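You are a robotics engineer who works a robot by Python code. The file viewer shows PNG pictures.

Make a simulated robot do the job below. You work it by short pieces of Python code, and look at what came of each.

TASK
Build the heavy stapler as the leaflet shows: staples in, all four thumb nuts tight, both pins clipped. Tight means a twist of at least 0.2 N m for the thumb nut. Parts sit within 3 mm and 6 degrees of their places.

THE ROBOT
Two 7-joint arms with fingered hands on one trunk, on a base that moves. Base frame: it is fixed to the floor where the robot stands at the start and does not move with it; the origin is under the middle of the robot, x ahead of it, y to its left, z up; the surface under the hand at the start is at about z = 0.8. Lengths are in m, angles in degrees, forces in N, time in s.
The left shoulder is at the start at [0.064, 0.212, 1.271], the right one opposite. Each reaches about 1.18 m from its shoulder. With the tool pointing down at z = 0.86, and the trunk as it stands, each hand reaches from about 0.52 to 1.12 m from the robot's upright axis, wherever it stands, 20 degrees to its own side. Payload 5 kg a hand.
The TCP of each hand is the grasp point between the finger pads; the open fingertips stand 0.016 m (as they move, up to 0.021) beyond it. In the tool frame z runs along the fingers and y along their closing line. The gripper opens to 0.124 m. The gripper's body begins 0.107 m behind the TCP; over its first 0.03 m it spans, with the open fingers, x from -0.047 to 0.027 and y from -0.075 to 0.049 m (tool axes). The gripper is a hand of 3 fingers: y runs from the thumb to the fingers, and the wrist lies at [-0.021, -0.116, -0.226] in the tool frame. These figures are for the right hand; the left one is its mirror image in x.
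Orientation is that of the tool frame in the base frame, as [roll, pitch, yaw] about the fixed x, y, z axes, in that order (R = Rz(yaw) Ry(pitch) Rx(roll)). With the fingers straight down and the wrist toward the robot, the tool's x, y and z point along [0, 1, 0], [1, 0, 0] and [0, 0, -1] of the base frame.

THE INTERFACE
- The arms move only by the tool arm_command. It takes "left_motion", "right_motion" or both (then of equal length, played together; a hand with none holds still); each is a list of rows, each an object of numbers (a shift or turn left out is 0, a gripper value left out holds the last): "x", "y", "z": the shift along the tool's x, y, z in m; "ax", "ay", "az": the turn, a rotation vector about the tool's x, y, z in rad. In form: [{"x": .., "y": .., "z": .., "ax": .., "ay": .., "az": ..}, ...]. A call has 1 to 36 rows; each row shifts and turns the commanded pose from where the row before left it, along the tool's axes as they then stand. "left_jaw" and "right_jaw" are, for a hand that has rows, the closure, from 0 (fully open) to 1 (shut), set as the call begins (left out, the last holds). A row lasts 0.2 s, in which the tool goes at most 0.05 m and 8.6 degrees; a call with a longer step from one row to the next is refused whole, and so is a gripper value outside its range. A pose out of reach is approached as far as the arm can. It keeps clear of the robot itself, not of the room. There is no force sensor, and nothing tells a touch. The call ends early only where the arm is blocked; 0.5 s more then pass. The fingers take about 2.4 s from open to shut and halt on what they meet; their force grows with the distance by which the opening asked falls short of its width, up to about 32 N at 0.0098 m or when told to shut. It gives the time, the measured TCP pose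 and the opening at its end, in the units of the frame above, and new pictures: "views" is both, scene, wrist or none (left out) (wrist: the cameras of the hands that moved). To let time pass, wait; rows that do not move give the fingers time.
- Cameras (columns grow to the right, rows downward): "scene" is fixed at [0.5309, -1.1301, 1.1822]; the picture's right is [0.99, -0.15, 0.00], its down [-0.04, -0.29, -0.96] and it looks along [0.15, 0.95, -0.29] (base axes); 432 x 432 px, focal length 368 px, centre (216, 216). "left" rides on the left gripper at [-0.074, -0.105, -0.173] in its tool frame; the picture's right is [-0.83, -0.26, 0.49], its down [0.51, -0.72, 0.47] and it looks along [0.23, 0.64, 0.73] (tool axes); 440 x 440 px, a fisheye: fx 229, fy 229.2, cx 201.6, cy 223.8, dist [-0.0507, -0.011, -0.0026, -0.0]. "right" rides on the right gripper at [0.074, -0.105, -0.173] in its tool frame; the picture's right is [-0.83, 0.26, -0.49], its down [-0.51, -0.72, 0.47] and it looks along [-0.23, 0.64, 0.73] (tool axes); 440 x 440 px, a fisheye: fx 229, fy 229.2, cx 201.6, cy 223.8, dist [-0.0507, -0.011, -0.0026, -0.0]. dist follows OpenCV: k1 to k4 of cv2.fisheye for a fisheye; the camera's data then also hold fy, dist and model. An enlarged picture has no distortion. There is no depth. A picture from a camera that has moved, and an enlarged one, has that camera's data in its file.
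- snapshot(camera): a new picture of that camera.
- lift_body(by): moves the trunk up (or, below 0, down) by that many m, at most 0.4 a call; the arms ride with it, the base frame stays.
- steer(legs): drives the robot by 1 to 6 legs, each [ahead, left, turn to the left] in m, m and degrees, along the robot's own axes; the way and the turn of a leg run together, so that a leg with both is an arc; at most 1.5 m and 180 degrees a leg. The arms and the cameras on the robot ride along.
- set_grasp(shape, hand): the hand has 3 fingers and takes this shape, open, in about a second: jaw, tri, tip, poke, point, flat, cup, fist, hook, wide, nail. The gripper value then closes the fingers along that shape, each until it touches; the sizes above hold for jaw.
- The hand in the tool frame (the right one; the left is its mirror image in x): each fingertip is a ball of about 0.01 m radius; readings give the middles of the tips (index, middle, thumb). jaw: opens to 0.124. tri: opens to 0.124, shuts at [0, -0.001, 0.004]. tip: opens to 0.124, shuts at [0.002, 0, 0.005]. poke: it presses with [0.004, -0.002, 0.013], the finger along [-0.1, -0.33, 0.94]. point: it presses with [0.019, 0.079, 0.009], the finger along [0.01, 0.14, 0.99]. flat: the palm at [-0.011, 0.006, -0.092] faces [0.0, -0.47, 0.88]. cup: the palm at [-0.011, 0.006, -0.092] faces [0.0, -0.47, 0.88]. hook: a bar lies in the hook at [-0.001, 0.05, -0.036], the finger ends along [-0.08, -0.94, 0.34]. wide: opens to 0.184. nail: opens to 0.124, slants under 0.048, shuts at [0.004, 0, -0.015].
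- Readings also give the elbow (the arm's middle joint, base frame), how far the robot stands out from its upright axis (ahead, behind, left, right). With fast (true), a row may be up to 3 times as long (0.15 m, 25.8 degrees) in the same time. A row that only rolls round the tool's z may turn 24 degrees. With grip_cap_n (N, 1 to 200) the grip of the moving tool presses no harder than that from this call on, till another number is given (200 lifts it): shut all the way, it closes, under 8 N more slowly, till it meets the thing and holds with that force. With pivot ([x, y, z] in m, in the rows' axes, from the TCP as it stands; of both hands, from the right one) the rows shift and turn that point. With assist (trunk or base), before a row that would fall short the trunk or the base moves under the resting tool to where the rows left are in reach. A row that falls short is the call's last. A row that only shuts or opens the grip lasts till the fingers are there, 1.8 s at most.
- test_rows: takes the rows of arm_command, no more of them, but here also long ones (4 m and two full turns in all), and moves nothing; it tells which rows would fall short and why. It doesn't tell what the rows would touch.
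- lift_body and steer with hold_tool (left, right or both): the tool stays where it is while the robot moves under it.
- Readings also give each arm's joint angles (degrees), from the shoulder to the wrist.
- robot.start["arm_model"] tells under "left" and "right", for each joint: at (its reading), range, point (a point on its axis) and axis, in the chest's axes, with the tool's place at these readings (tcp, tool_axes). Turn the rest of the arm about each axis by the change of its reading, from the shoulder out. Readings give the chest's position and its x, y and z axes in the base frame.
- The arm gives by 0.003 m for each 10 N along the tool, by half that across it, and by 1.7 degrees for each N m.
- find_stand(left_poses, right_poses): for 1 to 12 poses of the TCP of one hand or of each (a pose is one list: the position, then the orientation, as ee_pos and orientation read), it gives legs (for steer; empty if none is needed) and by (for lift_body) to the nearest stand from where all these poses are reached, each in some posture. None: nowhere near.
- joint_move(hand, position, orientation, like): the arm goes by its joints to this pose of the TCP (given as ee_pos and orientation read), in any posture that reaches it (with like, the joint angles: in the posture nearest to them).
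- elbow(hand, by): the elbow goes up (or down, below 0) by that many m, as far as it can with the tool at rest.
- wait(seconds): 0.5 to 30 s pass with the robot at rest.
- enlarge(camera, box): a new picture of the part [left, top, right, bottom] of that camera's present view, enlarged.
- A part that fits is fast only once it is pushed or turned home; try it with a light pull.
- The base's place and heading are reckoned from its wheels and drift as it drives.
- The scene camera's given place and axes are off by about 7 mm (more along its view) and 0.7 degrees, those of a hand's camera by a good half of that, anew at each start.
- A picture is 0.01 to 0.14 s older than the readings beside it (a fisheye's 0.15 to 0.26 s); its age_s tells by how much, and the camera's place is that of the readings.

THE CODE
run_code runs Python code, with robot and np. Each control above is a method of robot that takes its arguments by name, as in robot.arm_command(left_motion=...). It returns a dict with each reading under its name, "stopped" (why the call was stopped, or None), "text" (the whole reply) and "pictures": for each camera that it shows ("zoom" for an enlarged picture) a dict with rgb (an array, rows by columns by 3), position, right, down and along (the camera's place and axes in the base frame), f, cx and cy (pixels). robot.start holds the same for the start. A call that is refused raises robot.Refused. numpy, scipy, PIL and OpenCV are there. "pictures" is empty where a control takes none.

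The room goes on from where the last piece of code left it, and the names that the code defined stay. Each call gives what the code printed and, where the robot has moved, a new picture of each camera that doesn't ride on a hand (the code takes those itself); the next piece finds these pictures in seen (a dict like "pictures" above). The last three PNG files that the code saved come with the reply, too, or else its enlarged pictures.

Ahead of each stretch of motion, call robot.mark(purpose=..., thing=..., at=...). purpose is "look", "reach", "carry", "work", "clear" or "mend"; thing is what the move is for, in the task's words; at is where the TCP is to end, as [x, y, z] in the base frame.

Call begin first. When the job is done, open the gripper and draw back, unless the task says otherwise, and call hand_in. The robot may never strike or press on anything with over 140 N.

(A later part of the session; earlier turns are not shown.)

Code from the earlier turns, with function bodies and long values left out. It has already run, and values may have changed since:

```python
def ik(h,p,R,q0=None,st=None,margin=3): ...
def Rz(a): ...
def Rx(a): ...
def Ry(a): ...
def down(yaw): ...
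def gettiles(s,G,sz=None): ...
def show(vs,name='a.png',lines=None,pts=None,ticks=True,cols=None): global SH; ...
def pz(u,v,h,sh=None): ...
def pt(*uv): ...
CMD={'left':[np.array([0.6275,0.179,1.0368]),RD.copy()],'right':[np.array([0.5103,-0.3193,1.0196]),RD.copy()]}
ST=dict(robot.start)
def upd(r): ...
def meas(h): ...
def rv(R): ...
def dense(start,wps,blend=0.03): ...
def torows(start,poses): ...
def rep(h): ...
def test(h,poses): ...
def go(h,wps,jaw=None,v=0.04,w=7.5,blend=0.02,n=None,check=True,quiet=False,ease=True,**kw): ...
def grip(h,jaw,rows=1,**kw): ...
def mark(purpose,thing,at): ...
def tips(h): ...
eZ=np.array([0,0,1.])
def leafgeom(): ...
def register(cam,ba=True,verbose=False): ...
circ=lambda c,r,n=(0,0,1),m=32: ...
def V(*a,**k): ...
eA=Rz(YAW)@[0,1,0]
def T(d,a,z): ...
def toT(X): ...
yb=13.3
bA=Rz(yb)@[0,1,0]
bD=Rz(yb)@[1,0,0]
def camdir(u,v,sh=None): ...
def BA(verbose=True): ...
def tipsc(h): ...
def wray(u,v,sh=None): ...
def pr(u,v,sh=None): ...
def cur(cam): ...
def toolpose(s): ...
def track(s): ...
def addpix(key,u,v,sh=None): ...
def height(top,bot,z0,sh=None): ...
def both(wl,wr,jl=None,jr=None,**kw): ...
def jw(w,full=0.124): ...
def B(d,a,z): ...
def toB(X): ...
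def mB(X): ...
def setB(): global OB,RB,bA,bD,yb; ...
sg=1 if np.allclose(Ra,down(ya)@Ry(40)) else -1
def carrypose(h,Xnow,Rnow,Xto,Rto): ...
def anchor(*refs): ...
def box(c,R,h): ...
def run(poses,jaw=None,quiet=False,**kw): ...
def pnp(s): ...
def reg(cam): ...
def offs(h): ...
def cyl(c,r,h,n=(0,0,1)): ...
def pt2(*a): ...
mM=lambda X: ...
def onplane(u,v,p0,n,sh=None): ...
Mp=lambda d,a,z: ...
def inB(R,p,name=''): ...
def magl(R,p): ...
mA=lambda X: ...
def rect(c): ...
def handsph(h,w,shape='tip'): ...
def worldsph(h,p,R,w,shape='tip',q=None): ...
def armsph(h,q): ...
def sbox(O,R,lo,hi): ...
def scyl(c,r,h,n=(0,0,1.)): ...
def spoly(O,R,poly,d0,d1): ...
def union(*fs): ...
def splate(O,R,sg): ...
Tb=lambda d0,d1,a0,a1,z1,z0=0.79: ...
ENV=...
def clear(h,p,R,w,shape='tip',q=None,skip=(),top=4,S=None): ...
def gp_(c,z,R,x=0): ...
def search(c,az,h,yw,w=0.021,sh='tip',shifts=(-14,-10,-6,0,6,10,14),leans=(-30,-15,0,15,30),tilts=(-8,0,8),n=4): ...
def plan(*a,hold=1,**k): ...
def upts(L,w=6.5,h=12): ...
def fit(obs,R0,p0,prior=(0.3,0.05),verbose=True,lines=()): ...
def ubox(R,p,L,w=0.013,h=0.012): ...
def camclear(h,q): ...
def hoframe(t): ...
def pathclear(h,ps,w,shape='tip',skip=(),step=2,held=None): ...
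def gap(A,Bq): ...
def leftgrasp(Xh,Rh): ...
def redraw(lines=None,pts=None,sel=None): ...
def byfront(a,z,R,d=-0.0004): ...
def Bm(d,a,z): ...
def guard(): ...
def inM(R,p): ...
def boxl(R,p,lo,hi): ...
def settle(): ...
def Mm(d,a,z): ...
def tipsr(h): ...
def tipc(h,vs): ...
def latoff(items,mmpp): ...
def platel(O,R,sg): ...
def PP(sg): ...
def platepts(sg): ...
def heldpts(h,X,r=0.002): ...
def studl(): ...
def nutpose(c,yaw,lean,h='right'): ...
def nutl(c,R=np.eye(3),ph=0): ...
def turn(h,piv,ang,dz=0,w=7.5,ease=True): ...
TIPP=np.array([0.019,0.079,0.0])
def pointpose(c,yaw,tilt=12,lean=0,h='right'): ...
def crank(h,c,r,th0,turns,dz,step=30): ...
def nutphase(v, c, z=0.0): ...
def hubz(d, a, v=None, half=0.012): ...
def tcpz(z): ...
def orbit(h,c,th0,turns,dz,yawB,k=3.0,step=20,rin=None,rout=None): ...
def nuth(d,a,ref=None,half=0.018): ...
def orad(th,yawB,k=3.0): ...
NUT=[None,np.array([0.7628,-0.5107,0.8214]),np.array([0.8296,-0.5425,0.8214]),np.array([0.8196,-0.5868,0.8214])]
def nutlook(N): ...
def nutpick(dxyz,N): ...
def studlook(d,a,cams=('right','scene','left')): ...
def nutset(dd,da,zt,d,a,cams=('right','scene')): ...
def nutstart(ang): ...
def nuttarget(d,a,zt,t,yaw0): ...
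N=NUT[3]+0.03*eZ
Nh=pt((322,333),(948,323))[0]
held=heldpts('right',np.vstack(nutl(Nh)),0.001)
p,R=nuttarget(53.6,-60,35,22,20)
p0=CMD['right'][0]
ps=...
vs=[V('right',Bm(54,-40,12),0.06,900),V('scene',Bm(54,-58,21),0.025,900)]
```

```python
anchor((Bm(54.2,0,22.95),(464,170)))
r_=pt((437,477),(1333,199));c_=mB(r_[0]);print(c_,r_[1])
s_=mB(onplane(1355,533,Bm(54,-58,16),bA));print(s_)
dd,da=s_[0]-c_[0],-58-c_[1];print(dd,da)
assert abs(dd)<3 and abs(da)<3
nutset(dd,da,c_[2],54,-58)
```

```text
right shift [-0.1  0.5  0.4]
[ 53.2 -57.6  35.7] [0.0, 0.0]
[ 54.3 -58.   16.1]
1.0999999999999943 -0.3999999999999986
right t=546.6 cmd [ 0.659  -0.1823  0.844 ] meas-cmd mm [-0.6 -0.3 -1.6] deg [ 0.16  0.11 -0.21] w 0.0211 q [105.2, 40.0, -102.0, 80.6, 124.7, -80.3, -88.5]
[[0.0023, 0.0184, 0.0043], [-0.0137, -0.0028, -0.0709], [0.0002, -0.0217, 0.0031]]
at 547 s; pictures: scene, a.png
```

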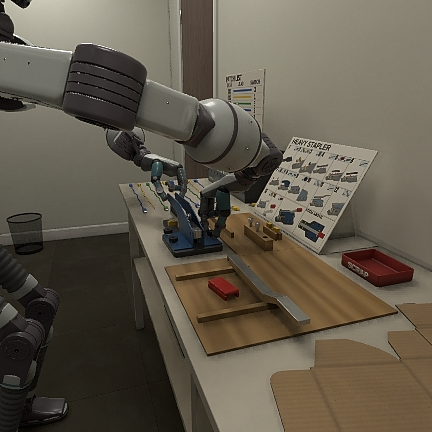

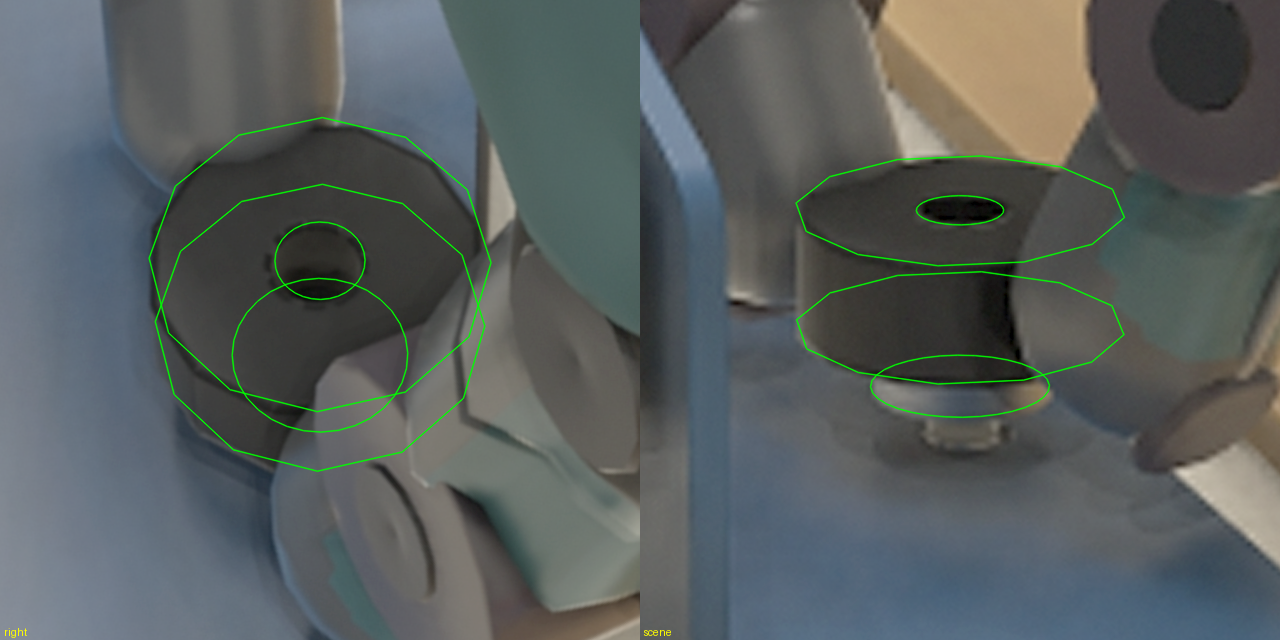

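```python
nutstart(-48)
ENV['nutD']=scyl(Bm(54,-58,4.2),0.0129,0.019)
print(TIPP)
for (d,a) in [(54,-58),(54,0)]:
  for yw in (70,80,90):
    for ln in (0,-6):
        p,R=pointpose(Bm(d,a,19)+0.025*bD,yb+yw,12,ln)
        q,e,an=ik('right',p,R,ST['right_joint angles'])
        print(d,a,yw,ln,np.round(q),round(e,1),camclear('right',q))
print(robot.start['arm_model']['right'])
```

```text
right 9 rows; ik err 0.0 end q [ 80.  52. -68.  94. 103. -65. -42.] cam 46 [('nutC', (2.7, 2)), ('plateB', (8.9, 0)), ('mag', (19.1, 8)), ('cover', (21.8, 0))]
[0.019 0.079 0.   ]
54 -58 70 0 [ 83.  59. -77.  89. 123. -53. -75.] 0.0 50
54 -58 70 -6 [ 83.  56. -76.  84. 125. -59. -74.] 0.0 40
54 -58 80 0 [ 84.  54. -75.  82. 124. -64. -83.] 0.0 35
54 -58 80 -6 [ 85.  51. -75.  77. 125. -70. -81.] 0.0 24
54 -58 90 0 [ 86.  49. -75.  75. 125. -73. -91.] 0.0 24
54 -58 90 -6 [ 88.  46. -77.  70. 126. -79. -89.] 0.0 14
54 0 70 0 [ 86.  57. -81.  94. 120. -47. -69.] 0.0 56
54 0 70 -6 [ 85.  55. -79.  89. 122. -54. -68.] 0.0 48
54 0 80 0 [ 86.  53. -79.  87. 123. -58. -78.] 0.0 43
54 0 80 -6 [ 85.  50. -77.  82. 123. -65. -76.] 0.0 31
54 0 90 0 [ 88.  48. -80.  80. 125. -67. -87.] 0.0 31
54 0 90 -6 [ 87.  45. -78.  75. 124. -74. -84.] 0.0 18
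{'at': [31.85, 50.03, 5.4, 143.81, 46.54, -101.5, 36.51], 'range': [[-66.0, 170.0], [-23.0, 147.0], [-147.0, 147.0], [2.0, 144.0], [-164.0, 164.0], [-115.0, 115.0], [-172.0, 172.0]], 'point': [[0.02, -0.128, 0.0], [0.02, -0.2117, 0.0], [0.0686, -0.3217, -0.0783], [0.2112, -0.5805, -0.24], [0.2705, -0.5162, -0.1234], [0.3315, -0.3412, 0.1129], [0.3797, -0.3411, 0.0865]], 'axis': [[0.0, -1.0, 0.0], [-0.8494, 0.0, -0.5278], [0.339, -0.7664, -0.5457], [-0.4826, -0.6395, 0.5984], [0.2032, 0.5828, 0.7868], [0.2863, -0.8038, 0.5215], [0.8771, 0.0008, -0.4804]], 'slides': [False, False, False, False, False, False, False], 'tcp': [0.5298, -0.3196, -0.045], 'tool_axes': [[-0.0006, 1.0, 0.0004], [0.9115, 0.0004, 0.4114], [0.4114, 0.0007, -0.9115]]}
at 551 s; pictures: scene
```

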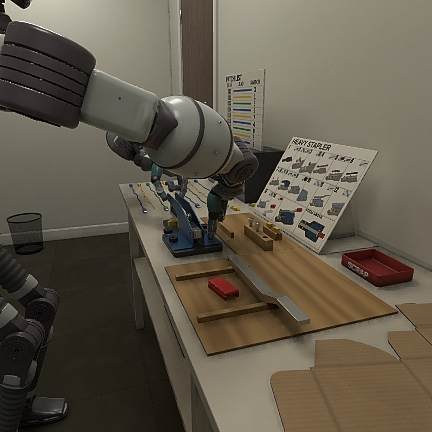

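```python
YP=90;LP=-6
pF,RF=pointpose(Bm(54,-58,19.3),yb+YP,12,LP)
p0=CMD['right'][0]
mark('reach','thumb nut',pF+0.026*bD)
ps=plan('right',[(p0+0.025*eZ,None,0.015),(pF+0.026*bD+0.05*eZ,RF)],0.04,7.5,0.015,None)
_=pathclear('right',ps,0.034,step=1)
run({'right':ps})
upd(robot.set_grasp(shape='point',hand='right'));print(ST['right_fingertips'])
go('right',[(pF+0.026*bD+0.012*eZ,None,0.025)])
settle();reg('right')
tr=tipsr('right');print(mB(tr[0]),mB(tipsc('right')[0]),[mB(x) for x in tr])
show([V('right',Bm(60,-58,25),0.05,800),V('scene',Bm(60,-58,40),0.06,800)],'a.png',lines=nutl(Bm(54.2,-58,22.95))+nutl(Bm(54.2,0,22.95)),pts=tr)
```

```text
right 8 rows; ik err 0.0 end q [ 84.  46. -66.  73. 120. -84. -83.] cam 2 [('nutD', (3.0, 0)), ('nutC', (13.5, 0)), ('plateB', (13.6, 0)), ('base', (27.3, 2))]
right t=553.0 cmd [ 0.7179 -0.2491  0.8692] meas-cmd mm [-1.2  0.2 -3.8] deg [ 0.03  0.04 -0.12] w 0.0357 q [100.1, 48.3, -93.3, 72.8, 136.4, -74.7, -90.6]
[[0.0187, 0.0807, -0.0015], [-0.0133, -0.0102, -0.0623], [0.0241, 0.0399, -0.0334]]
right t=555.8 cmd [ 0.7179 -0.2491  0.8312] meas-cmd mm [ 0.4  0.9 -2.4] deg [ 0.12  0.06 -0.13] w 0.1192 q [98.1, 46.8, -94.1, 70.1, 136.7, -73.6, -93.4]
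right leaf pts 17 true-cmd mm [-0.7  1.4 -3. ] deg [ 0.14  0.03 -0.21]
[ 79.5 -57.6  28.4] [ 79.6 -59.1  31.3] [array([ 79.5, -57.6,  28.4]), array([ 119.5, -156.5,   73.1]), array([  79.4, -104.3,   51.7])]
at 556 s; pictures: scene, a.png
```

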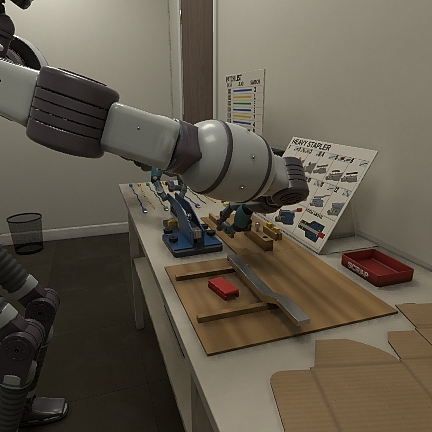

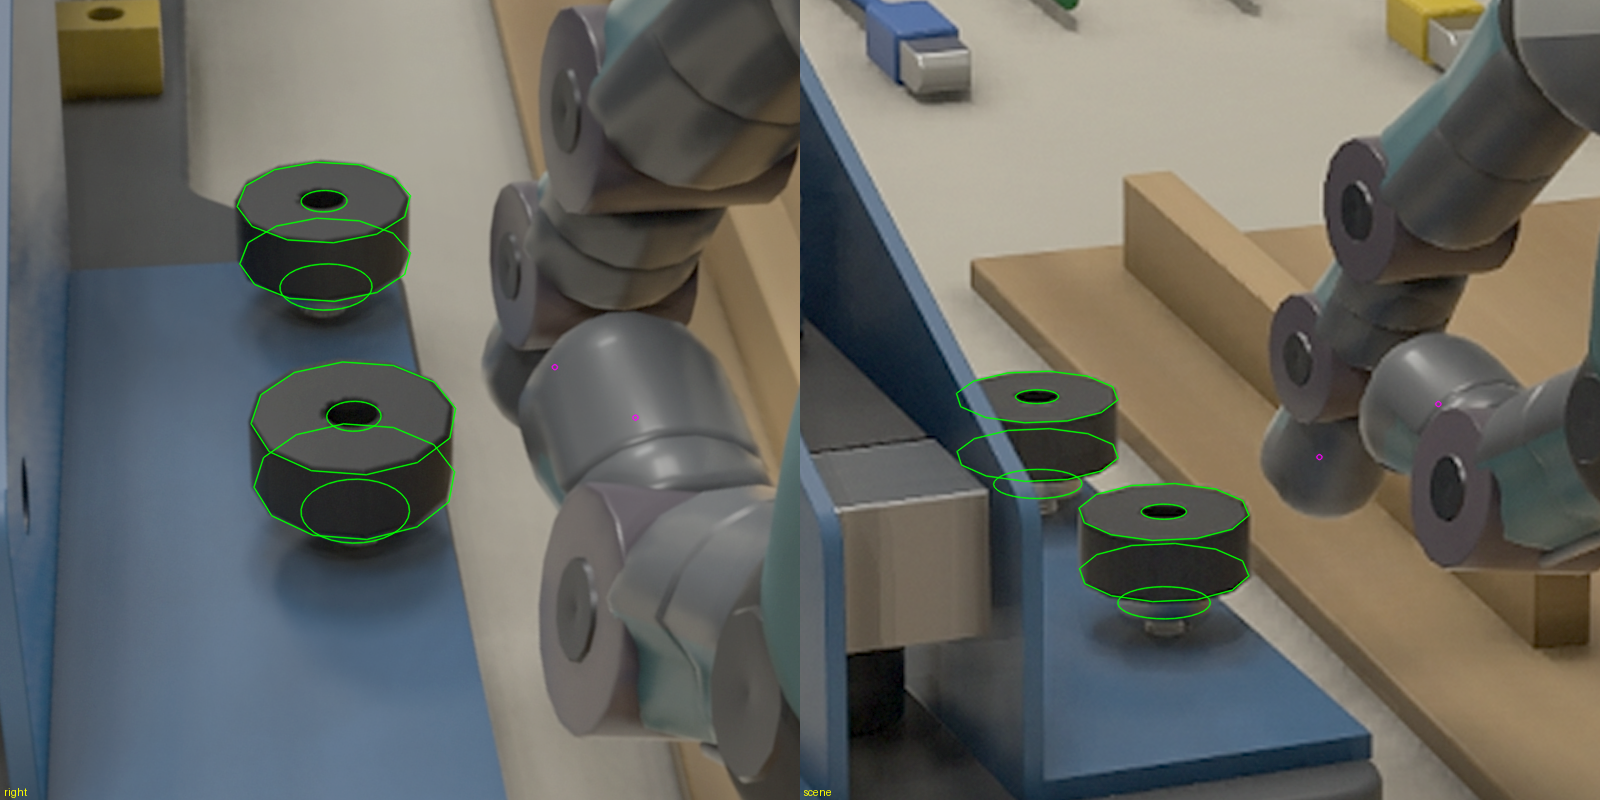

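```python
for nm,a_,b_ in [('thumb dip',(578,608),(1447,488)),('index dip',(508,262),(1297,357)),('index pip',(565,108),(1356,210))]:
    r_=pt(a_,b_);print(nm,mB(r_[0]),r_[1],'rel ball',(mB(r_[0])-mB(tr[0])).round(1))
show([V('right',Bm(70,-110,50),0.09,800),V('scene',Bm(70,-110,60),0.09,800)],'a.png',pts=tr)
```

```text
thumb dip [  69.5 -130.8   48.9] [0.0003, 0.0003] rel ball [-10.  -73.2  20.5]
index dip [ 72.1 -65.9  48.2] [0.0004, 0.0004] rel ball [-7.4 -8.3 19.8]
index pip [ 74.9 -82.5  75.5] [0.0003, 0.0003] rel ball [ -4.6 -24.9  47.1]
at 556 s; pictures: a.png
```

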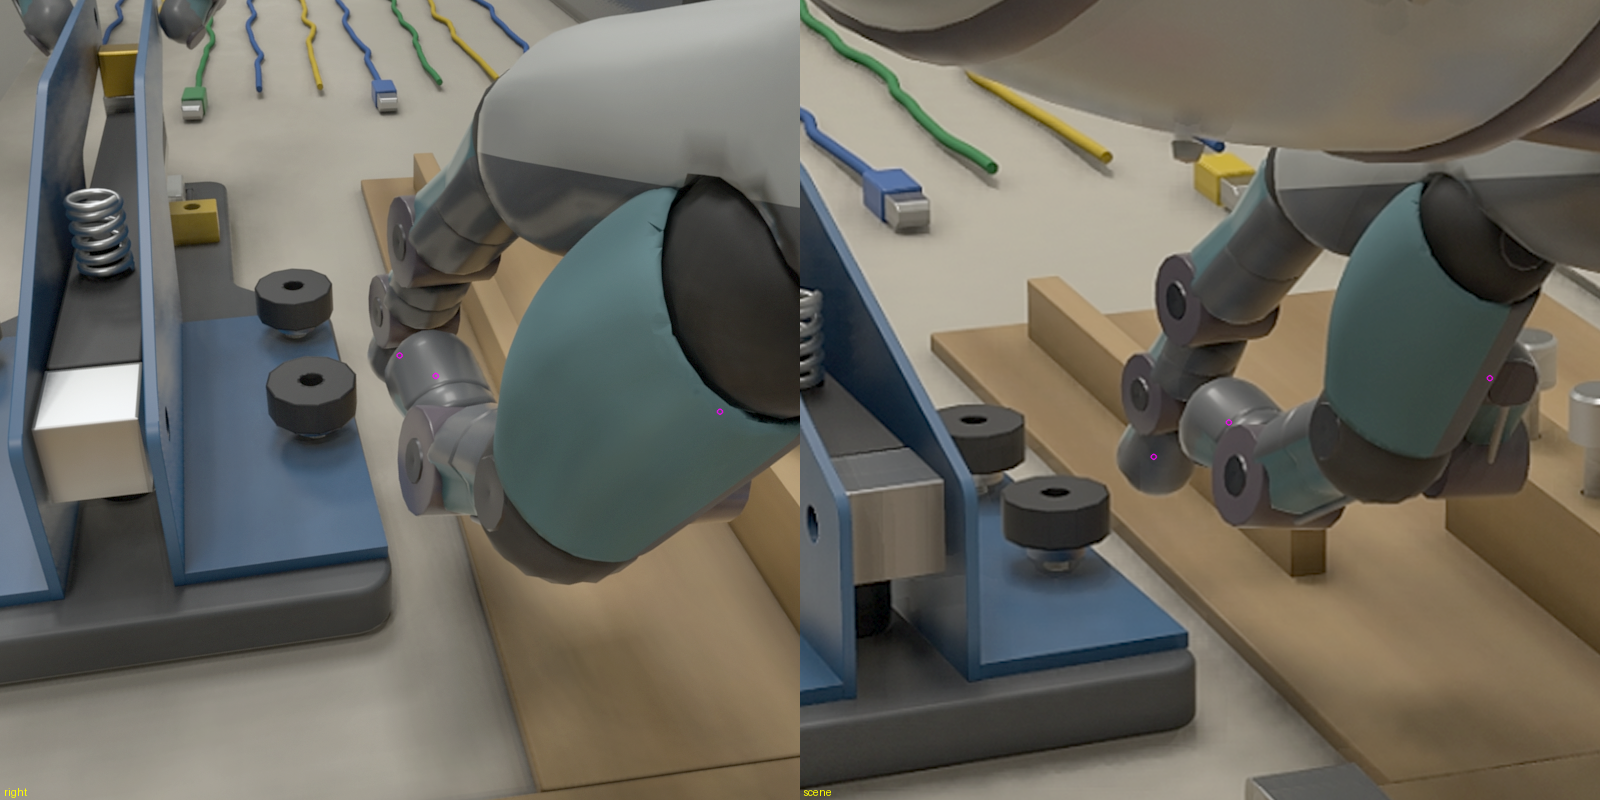

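```python
cO=CMD['right'][0]+((54.2-79.5)*bD+(-58+57.6)*bA+(19.4-28.4)*eZ)/1000
mark('work','thumb nut',cO+0.016*bD-0.0027*eZ)
ps=plan('right',[(cO+0.025*bD,None,0.005)],0.04,7.5,0.0,None,hold=0)+orbit('right',cO,0,3,-0.0026,YP,k=6.3,rin=0.025)
run({'right':ps})
settle();print(ST['right_fingertips']);v,lo,hi=nuth(54.2,-58);print(lo,hi,(lo+hi)/2)
show([V('right',Bm(54,-58,15),0.04,640),V('scene',Bm(54,-58,15),0.04,640)],'a.png',lines=nutl(Bm(54.2,-58,(lo+hi)/2))+nutl(Bm(54.2,0,22.95)),pts=tips('right'))
```

```text
right t=569.0 cmd [ 0.7089 -0.2516  0.8196] meas-cmd mm [ 1.1  1.5 -3. ] deg [ 0.24 -0.01 -0.54] w 0.1192 q [96.5, 47.3, -93.8, 70.7, 136.3, -72.6, -93.7]
[[0.0176, 0.0759, -0.0002], [-0.014, -0.0093, -0.0685], [0.0227, 0.0371, -0.0326]]
19.65 21.75 20.7
at 570 s; pictures: scene, a.png
```

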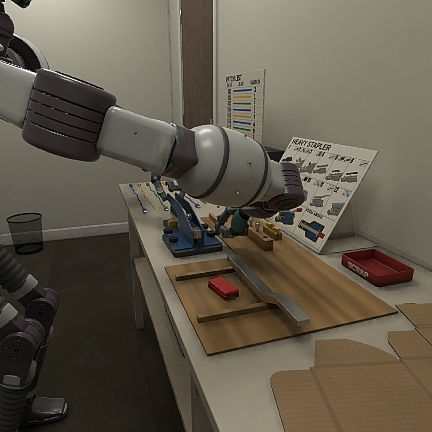

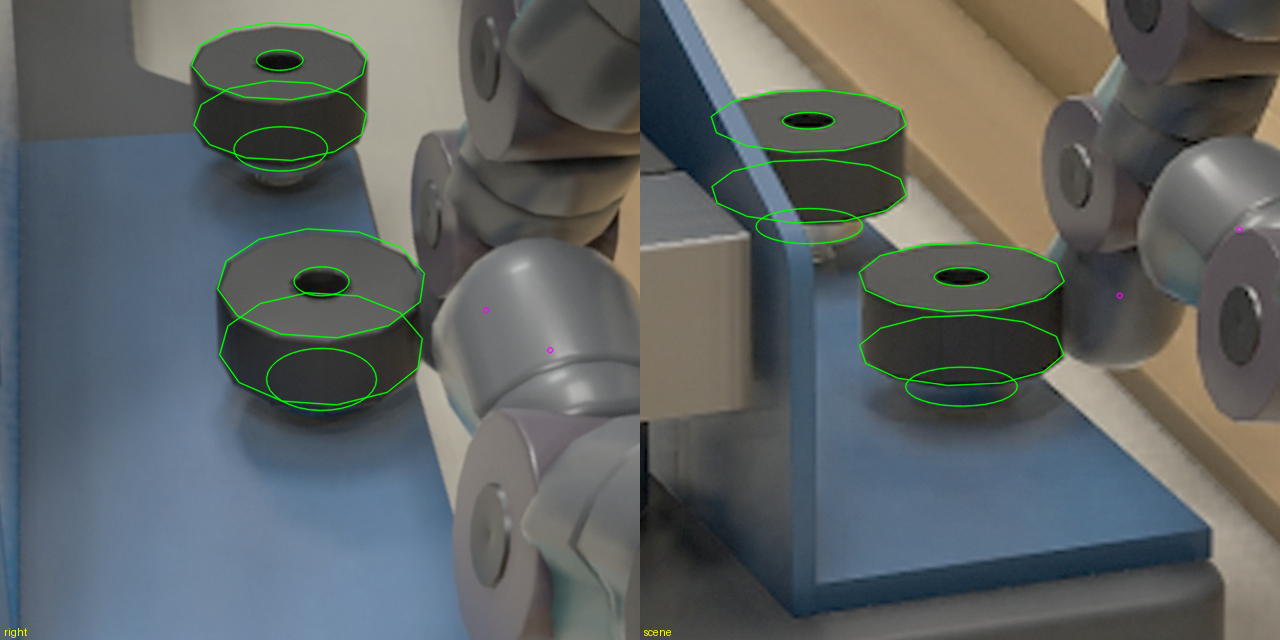

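```python
ps=orbit('right',cO-0.0026*eZ,0,3,-0.0011,YP,k=6.3,rout=0.025)
run({'right':ps})
settle();print(ST['right_fingertips']);v,lo,hi=nuth(54.2,-58);print(lo,hi,(lo+hi)/2,mB(tips('right')[0]))
show([V('right',Bm(54,-58,15),0.04,640),V('scene',Bm(54,-58,15),0.04,640)],'a.png',lines=nutl(Bm(54.2,-58,(lo+hi)/2))+nutl(Bm(54.2,0,22.95)),pts=tips('right'))
```

```text
right t=581.8 cmd [ 0.7177 -0.2496  0.8185] meas-cmd mm [ 1.5  0.1 -3.3] deg [ 0.22  0.09 -0.14] w 0.0 q [96.7, 46.0, -94.0, 68.7, 136.6, -73.4, -94.5]
[[0.019, 0.0771, 0.0006], [-0.014, -0.0093, -0.0685], [0.0227, 0.0371, -0.0326]]
18.1 20.05 19.075000000000003 [ 81.3 -60.6  14.7]
at 582 s; pictures: scene, a.png
```

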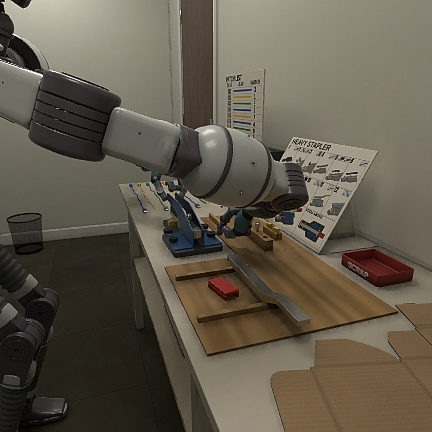

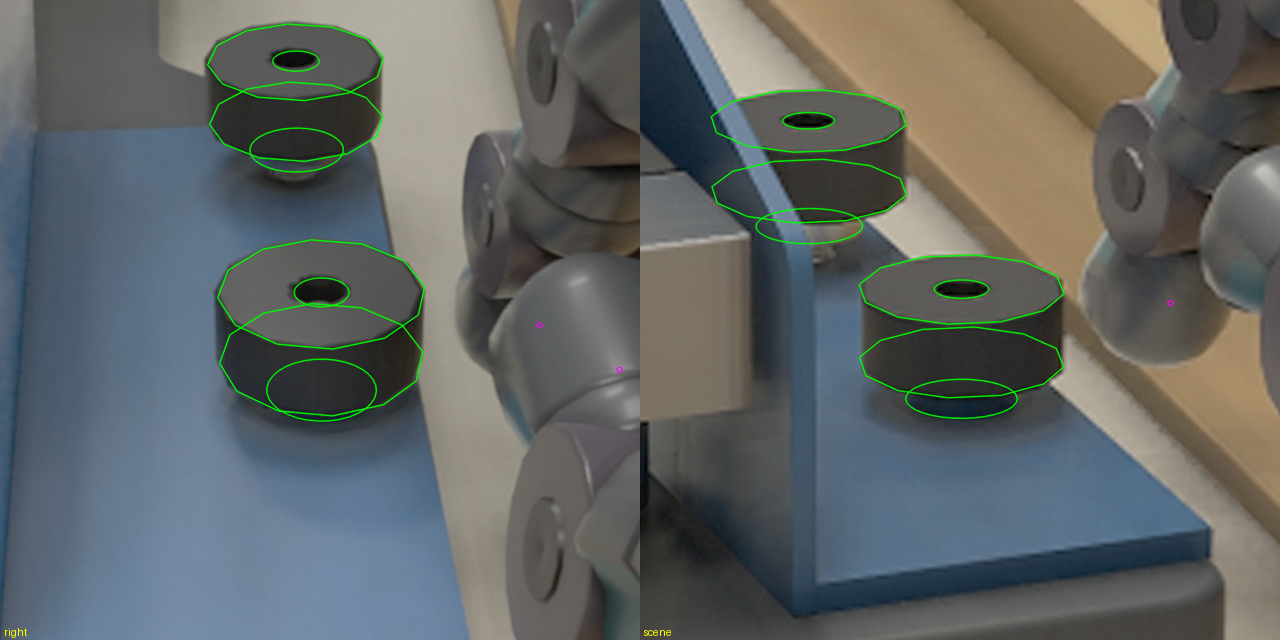

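```python
cO2=cO+0.058*bA
mark('work','thumb nut',cO2+0.025*bD-0.0037*eZ)
ps=plan('right',[(cO+0.028*bD+0.02*bA,None),(cO2+0.025*bD,None,0.012)],0.025,7.5,0.01,None,hold=0)+orbit('right',cO2,0,6,-0.0037,YP,k=6.3,rin=0.025,rout=0.025)
run({'right':ps})
settle();print(ST['right_fingertips']);v,lo,hi=nuth(54.2,0);print(lo,hi,(lo+hi)/2,mB(tips('right')[0]))
show([V('right',Bm(54,0,15),0.04,640),V('scene',Bm(54,0,15),0.04,640)],'a.png',lines=nutl(Bm(54.2,-58,19))+nutl(Bm(54.2,0,19)),pts=tips('right'))
```

```text
right t=607.7 cmd [ 0.7049 -0.193   0.8185] meas-cmd mm [ 4.   2.6 -1.8] deg [ 0.22  0.09 -0.14] w 0.1189 q [96.8, 44.6, -93.9, 74.2, 134.9, -68.6, -89.4]
[[0.0187, 0.0768, -0.0009], [-0.014, -0.0093, -0.0685], [0.0227, 0.0371, -0.0326]]
18.85 20.65 19.75 [84.9 -1.2 17.5]
at 608 s; pictures: scene, a.png
```

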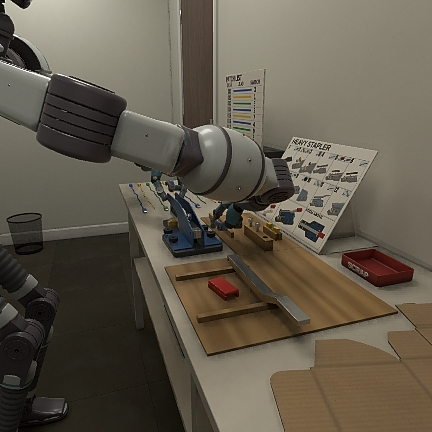

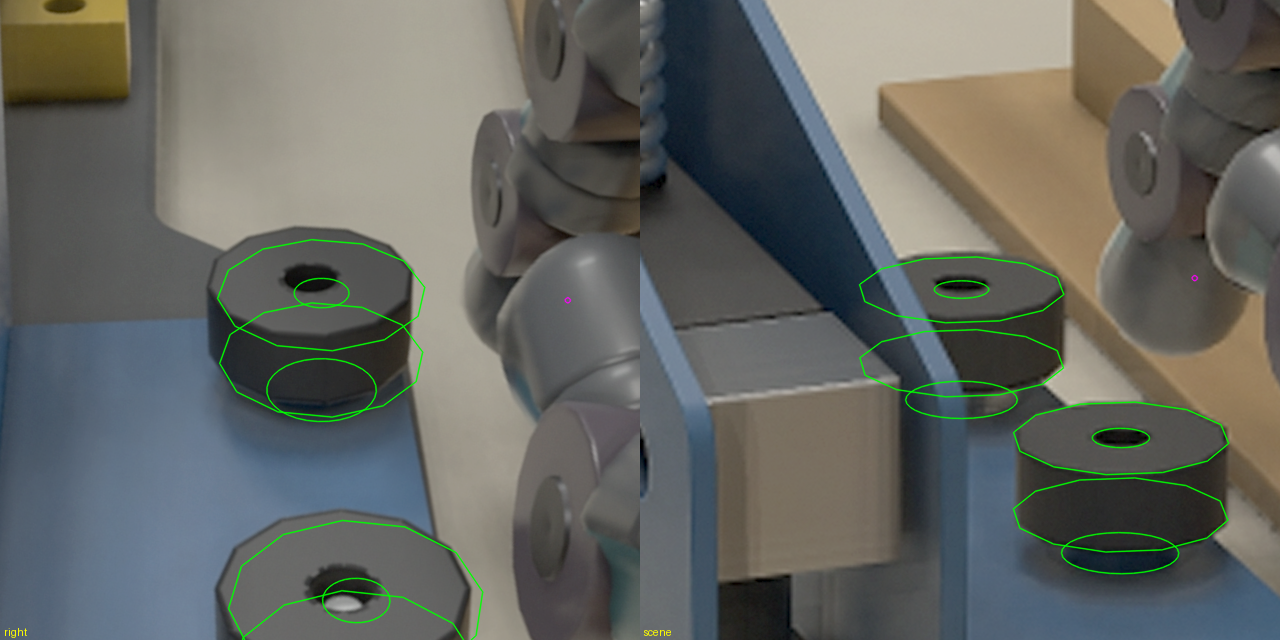

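```python
cO3=cO2-0.0037*eZ-0.0015*bD
ps=orbit('right',cO3,0,2,-0.0005,YP,k=6.3,rin=0.025,rout=0.026)
run({'right':ps})
settle();print(ST['right_fingertips']);v,lo,hi=nuth(54.2,0);print(lo,hi,(lo+hi)/2,mB(tips('right')[0]))
print(nuth(54.2,-58)[1:],nuth(-54,-58)[1:],nuth(-54,0)[1:])
show([V('right',Bm(54,0,15),0.04,640),V('scene',Bm(54,0,15),0.04,640)],'a.png',lines=nutl(Bm(54.2,-58,19))+nutl(Bm(54.2,0,19)),pts=tips('right'))
```

```text
right t=615.8 cmd [ 0.7044 -0.1931  0.818 ] meas-cmd mm [ 1.3  3.2 -3.4] deg [ 0.22  0.09 -0.14] w 0.1189 q [96.7, 44.7, -94.0, 74.3, 135.0, -68.4, -89.5]
[[0.0195, 0.0778, 0.0003], [-0.014, -0.0093, -0.0685], [0.0227, 0.0371, -0.0326]]
18.15 20.05 19.1 [80.9  1.7 14.4]
(18.05, 20.05) (17.95, 20.1) (22.0, 23.85)
at 616 s; pictures: scene, a.png
```

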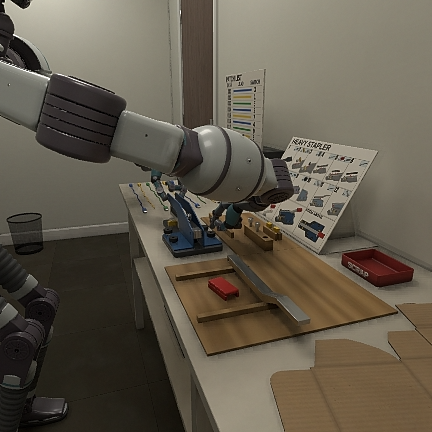

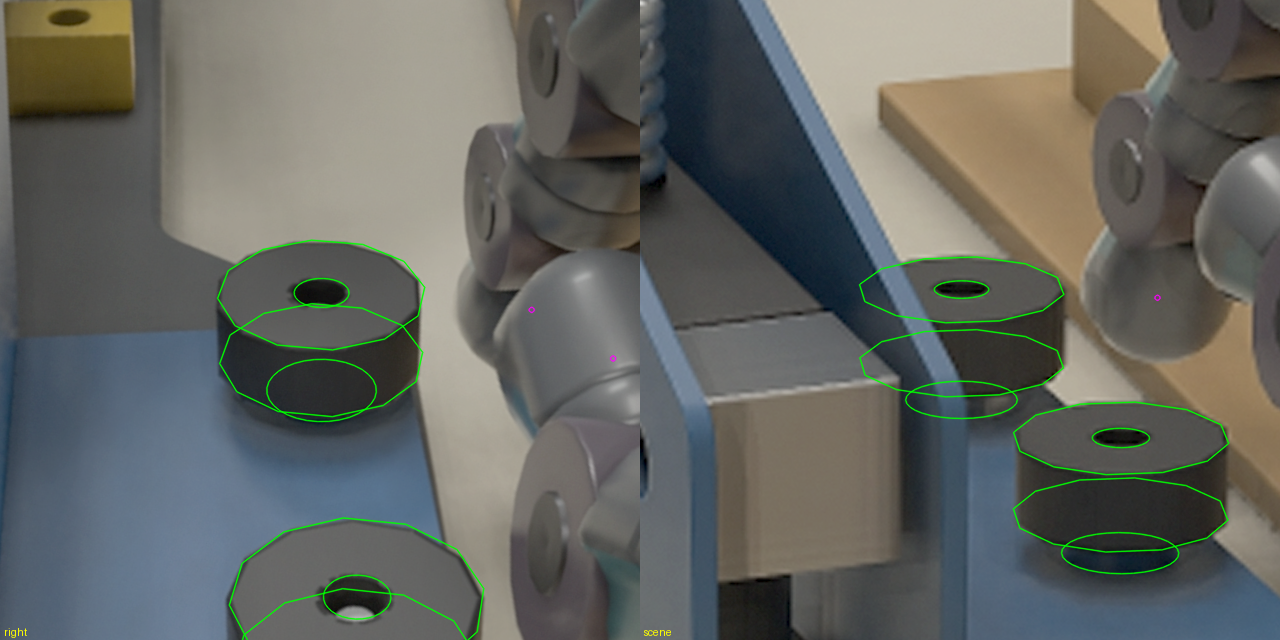

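```python
YN=50
pN,RN=pointpose(Bm(-54,0,19.3),yb+YN,12,4)
p0,R0=CMD['right']
ball=lambda X,R:(X-R@TIPP,R)
Rmid=down(yb+72)@Rx(-12)
wps=[ball(Bm(82,-5,60),R0),ball(Bm(70,-25,122),R0),ball(Bm(0,-30,128),Rmid),ball(Bm(-70,-15,120),RN),ball(Bm(-80,0,70),RN),(*ball(Bm(-80,0,33),RN),0.02)]
ps=plan('right',wps,0.04,7.5,0.025,None)
print(test('right',ps))
for p_,R_ in ps[::3]:
    q,e,an=ik('right',p_,R_,ST['right_joint angles']);print(mB(p_+R_@TIPP),np.round(q),round(e,1))
for th in (0,90,180,270):
    q,e,an=ik('right',pN+0.025*(np.cos(np.radians(th))*bD+np.sin(np.radians(th))*bA),RN,q);print(th,np.round(q),e)
```

```text
True
[80.1 -1.8 31.2] [ 88.  45. -78.  75. 125. -75. -84.] 0.0
[ 53.6 -25.4 123.2] [ 92.  54. -75.  87. 125. -73. -75.] 0.0
[-20.8 -24.2 125.4] [ 93.  75. -84. 115. 118. -44. -58.] 0.0
[-76.8  -4.8  85.1] [ 86.  84. -89. 131.  85. -24. -24.] 0.0
[-80.  -0.  33.] [ 79.  81. -88. 129.  79. -20. -23.] 0.0
0 [ 78.  75. -84. 122.  82. -22. -25.] 0.00017807185331398173
90 [ 73.  76. -81. 127.  71. -23. -16.] 0.0005448893178972035
180 [ 70.  80. -80. 127.  78. -20. -24.] 0.0004734326714880779
270 [ 70.  79. -77. 123.  89. -22. -34.] 0.00019243166515535692
at 616 s; pictures: scene
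```

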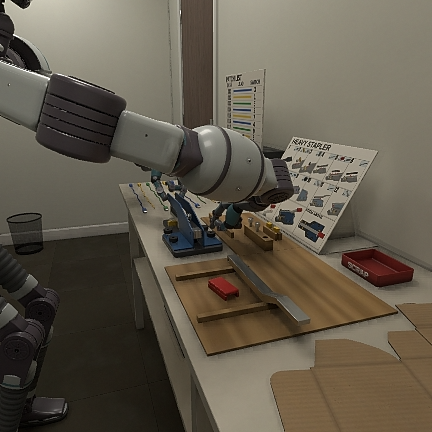

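```python
mark('reach','thumb nut',pN-0.025*bD)
run({'right':ps})
settle();reg('right');tr=tipsr('right');print(mB(tr[0]),mB(tipsc('right')[0]),mB(tips('right')[0]))
X=Bm(-60,0,22)
show([V('right',X,0.045,640),V('scene',X,0.045,640),V('left',X,0.045,640)],'a.png',lines=nutl(Bm(-54,0,22.95))+nutl(Bm(-54,-58,19)),pts=tr)
```

```text
right t=619.5 cmd [ 0.495  -0.2348  0.8361] meas-cmd mm [ 3.4  2.3 -3.7] deg [ 0.07 -0.02  0.07] w 0.0002 q [96.6, 80.4, -107.3, 128.0, 77.6, -16.6, -20.7]
right leaf pts 38 true-cmd mm [ 2.5  2.  -2.9] deg [ 0.19 -0.07  0.  ]
[-78.3   0.8  29.8] [-81.1  -0.5  32.4] [-77.3   0.8  29. ]
at 620 s; pictures: scene, a.png
```

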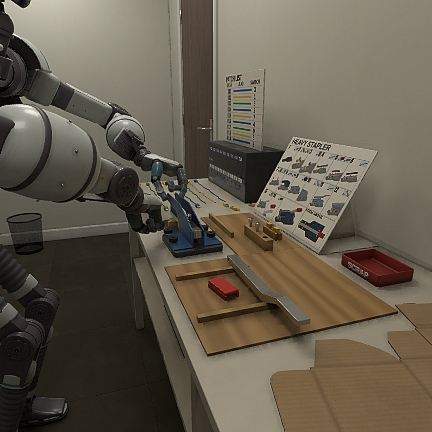

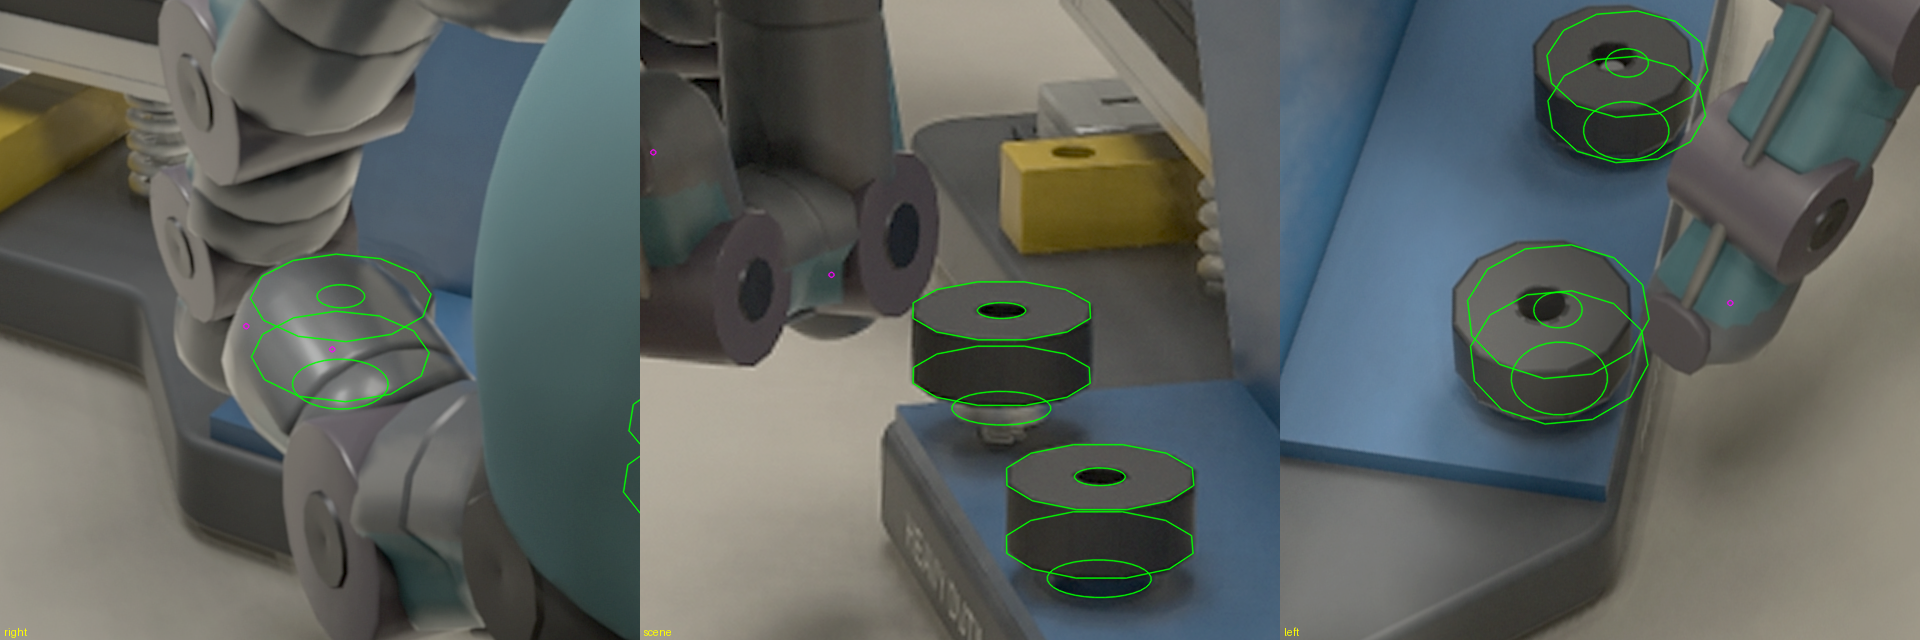

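```python
cN=CMD['right'][0]+((-54+78.3)*bD+(0-0.8)*bA+(19.4-29.8)*eZ)/1000
mark('work','thumb nut',cN-0.026*bD-0.004*eZ)
ps=plan('right',[(cN-0.025*bD,None,0.005)],0.04,7.5,0.0,None,hold=0)+orbit('right',cN,180,6,-0.0040,YN,k=6.3,rin=0.025,rout=0.026)
run({'right':ps})
settle();print(ST['right_fingertips']);v,lo,hi=nuth(-54,0);print(lo,hi,(lo+hi)/2,mB(tips('right')[0]))
X=Bm(-60,0,18)
show([V('scene',X,0.045,640),V('left',X,0.045,640)],'a.png',lines=nutl(Bm(-54,0,19))+nutl(Bm(-54,-58,19)),pts=tips('right'))
```

```text
right t=644.9 cmd [ 0.4935 -0.2359  0.8217] meas-cmd mm [ 3.3  5.3 -1.9] deg [ 0.16 -0.07 -0.02] w 0.0 q [100.8, 79.5, -113.0, 127.6, 75.1, -14.7, -18.5]
[[0.0198, 0.077, 0.0003], [-0.014, -0.0093, -0.0685], [0.0227, 0.0371, -0.0326]]
18.25 20.2 19.225 [-79.    2.1  16.2]
at 645 s; pictures: scene, a.png
```

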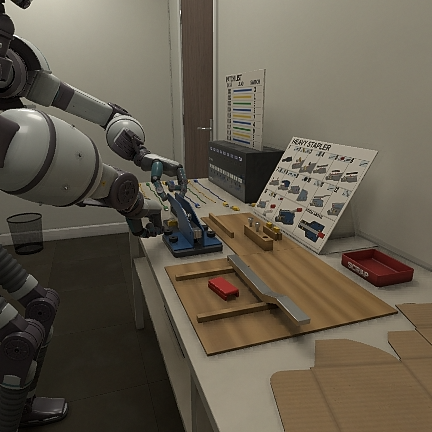

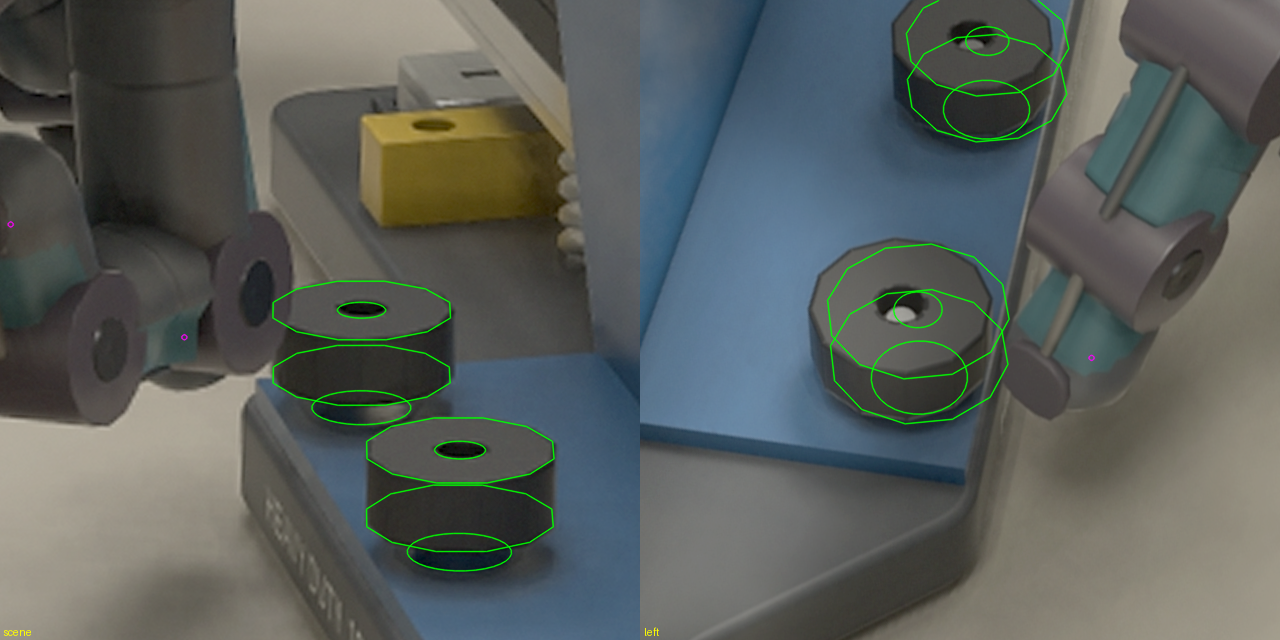

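```python
ps=orbit('right',cN-0.0042*eZ,180,1,0,YN,k=6.5,rin=0.022,rout=0.024)
ps=orbit('right',cN-0.0042*eZ,180,1.25,0,YN,k=6.5,rin=0.022,rout=0.026) if False else ps
run({'right':ps})
settle();print([nuth(d,a)[1:] for d,a in[(-54,0),(-54,-58),(54.2,0),(54.2,-58)]])
X=Bm(-60,0,18)
show([V('scene',X,0.045,640),V('left',X,0.045,640)],'a.png',lines=nutl(Bm(-54,0,19))+nutl(Bm(-54,-58,19)),pts=tips('right'))
```

```text
right t=649.5 cmd [ 0.4955 -0.2355  0.8215] meas-cmd mm [ 3.1  5.6 -2.3] deg [ 0.24 -0.12 -0.12] w 0.0001 q [103.8, 79.1, -116.2, 127.4, 74.8, -14.0, -17.8]
[(18.05, 20.1), (17.9, 20.1), (18.15, 20.05), (18.1, 20.05)]
at 650 s; pictures: scene, a.png
```

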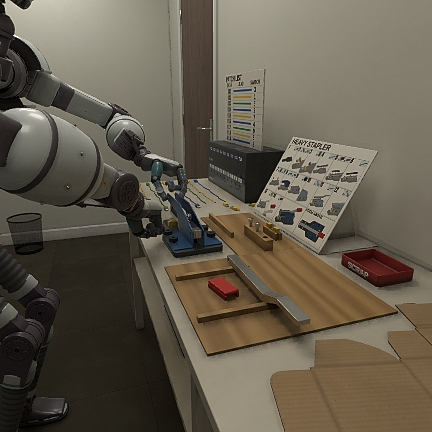

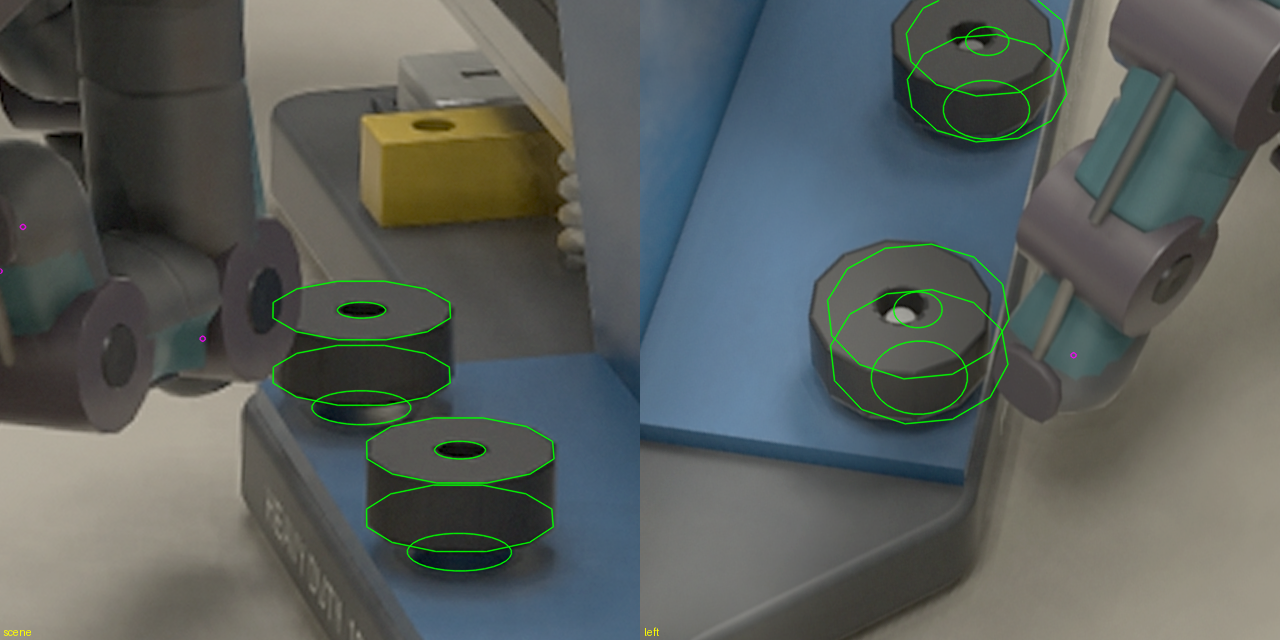

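```python
for k,(d,a) in dict(nutA=(-54,-58),nutB=(-54,0),nutC=(54.2,0),nutD=(54.2,-58)).items(): ENV[k]=scyl(Bm(d,a,4.2),0.0129,0.0149)
p0,R0=CMD['right']
pT,RT=nutpose(Bm(-54,0,16),yb+90+25,15)
mark('reach','thumb nut',pT)
go('right',[(p0+0.02*eZ-0.005*bD,None,0.02),(p0+0.06*eZ-0.01*bD+0.01*bA,down(yb+62)@Rx(-4)@Ry(sg*8))],quiet=True)
upd(robot.set_grasp(shape='tip',hand='right'));print(ST['right_fingertips'])
ps=plan('right',[(pT+0.06*eZ-0.025*bD,RT),(pT+0.022*eZ,RT,0.015)],0.03,7.5,0.02,None)
print(test('right',ps))
for w in (0.034,0.08,0.12):_=pathclear('right',ps,w,step=1)
```

```text
[[0.0002, 0.0708, 0.0029], [-0.0134, -0.0061, -0.0579], [0.0022, -0.0672, 0.004]]
True
right 13 rows; ik err 0.0 end q [ 78.  59. -70. 116. 103. -66. -87.] cam 34 [('plateA', (13.3, 11)), ('nutB', (13.4, 11)), ('cover', (18.5, 11)), ('spring2', (39.5, 8))]
right 13 rows; ik err 0.0 end q [ 78.  59. -70. 116. 103. -66. -87.] cam 34 [('plateA', (5.0, 11)), ('cover', (9.5, 11)), ('mag', (10.8, 11)), ('nutA', (24.0, 9))]
right 13 rows; ik err 0.0 end q [ 78.  59. -70. 116. 103. -66. -87.] cam 34 [('plateA', (-2.2, 11)), ('cover', (1.5, 11)), ('mag', (2.8, 11)), ('nutB', (42.8, 0))]
at 652 s; pictures: scene
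```

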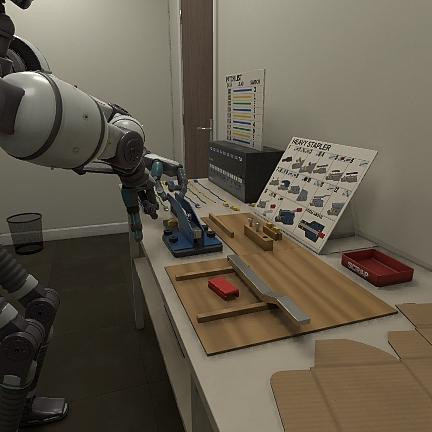

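```python
run({'right':ps},{'right':jw(0.034)},grip_cap_n=24)
def tlook(d,a,cams=('right','scene','left'),half=0.035):
    settle();reg('right');tr=tipsr('right');print('mid',mB((tr[0]+tr[2])/2),'idx',mB(tr[0]),'thumb',mB(tr[2]),'meas mid',mB((tips('right')[0]+tips('right')[2])/2))
    show([V(c,Bm(d,a,25),half,640) for c in cams],'a.png',pts=tr[[0,2]],lines=nutl(Bm(d,a,19.05)))
tlook(-54,0)
```

```text
right t=655.3 cmd [ 0.5389 -0.1515  0.8606] meas-cmd mm [ 0.5  2.6 -2.6] deg [ 0.    0.   -0.47] w 0.0341 q [108.7, 58.8, -107.5, 115.6, 115.9, -49.9, -92.9]
right leaf pts 48 true-cmd mm [ 0.4  3.6 -2.3] deg [ 0.04  0.03 -0.48]
mid [-52.8   2.8  36. ] idx [-64.2  27.6  35. ] thumb [-41.4 -21.9  36.9] meas mid [-52.7   1.9  35.7]
at 656 s; pictures: scene, a.png
```

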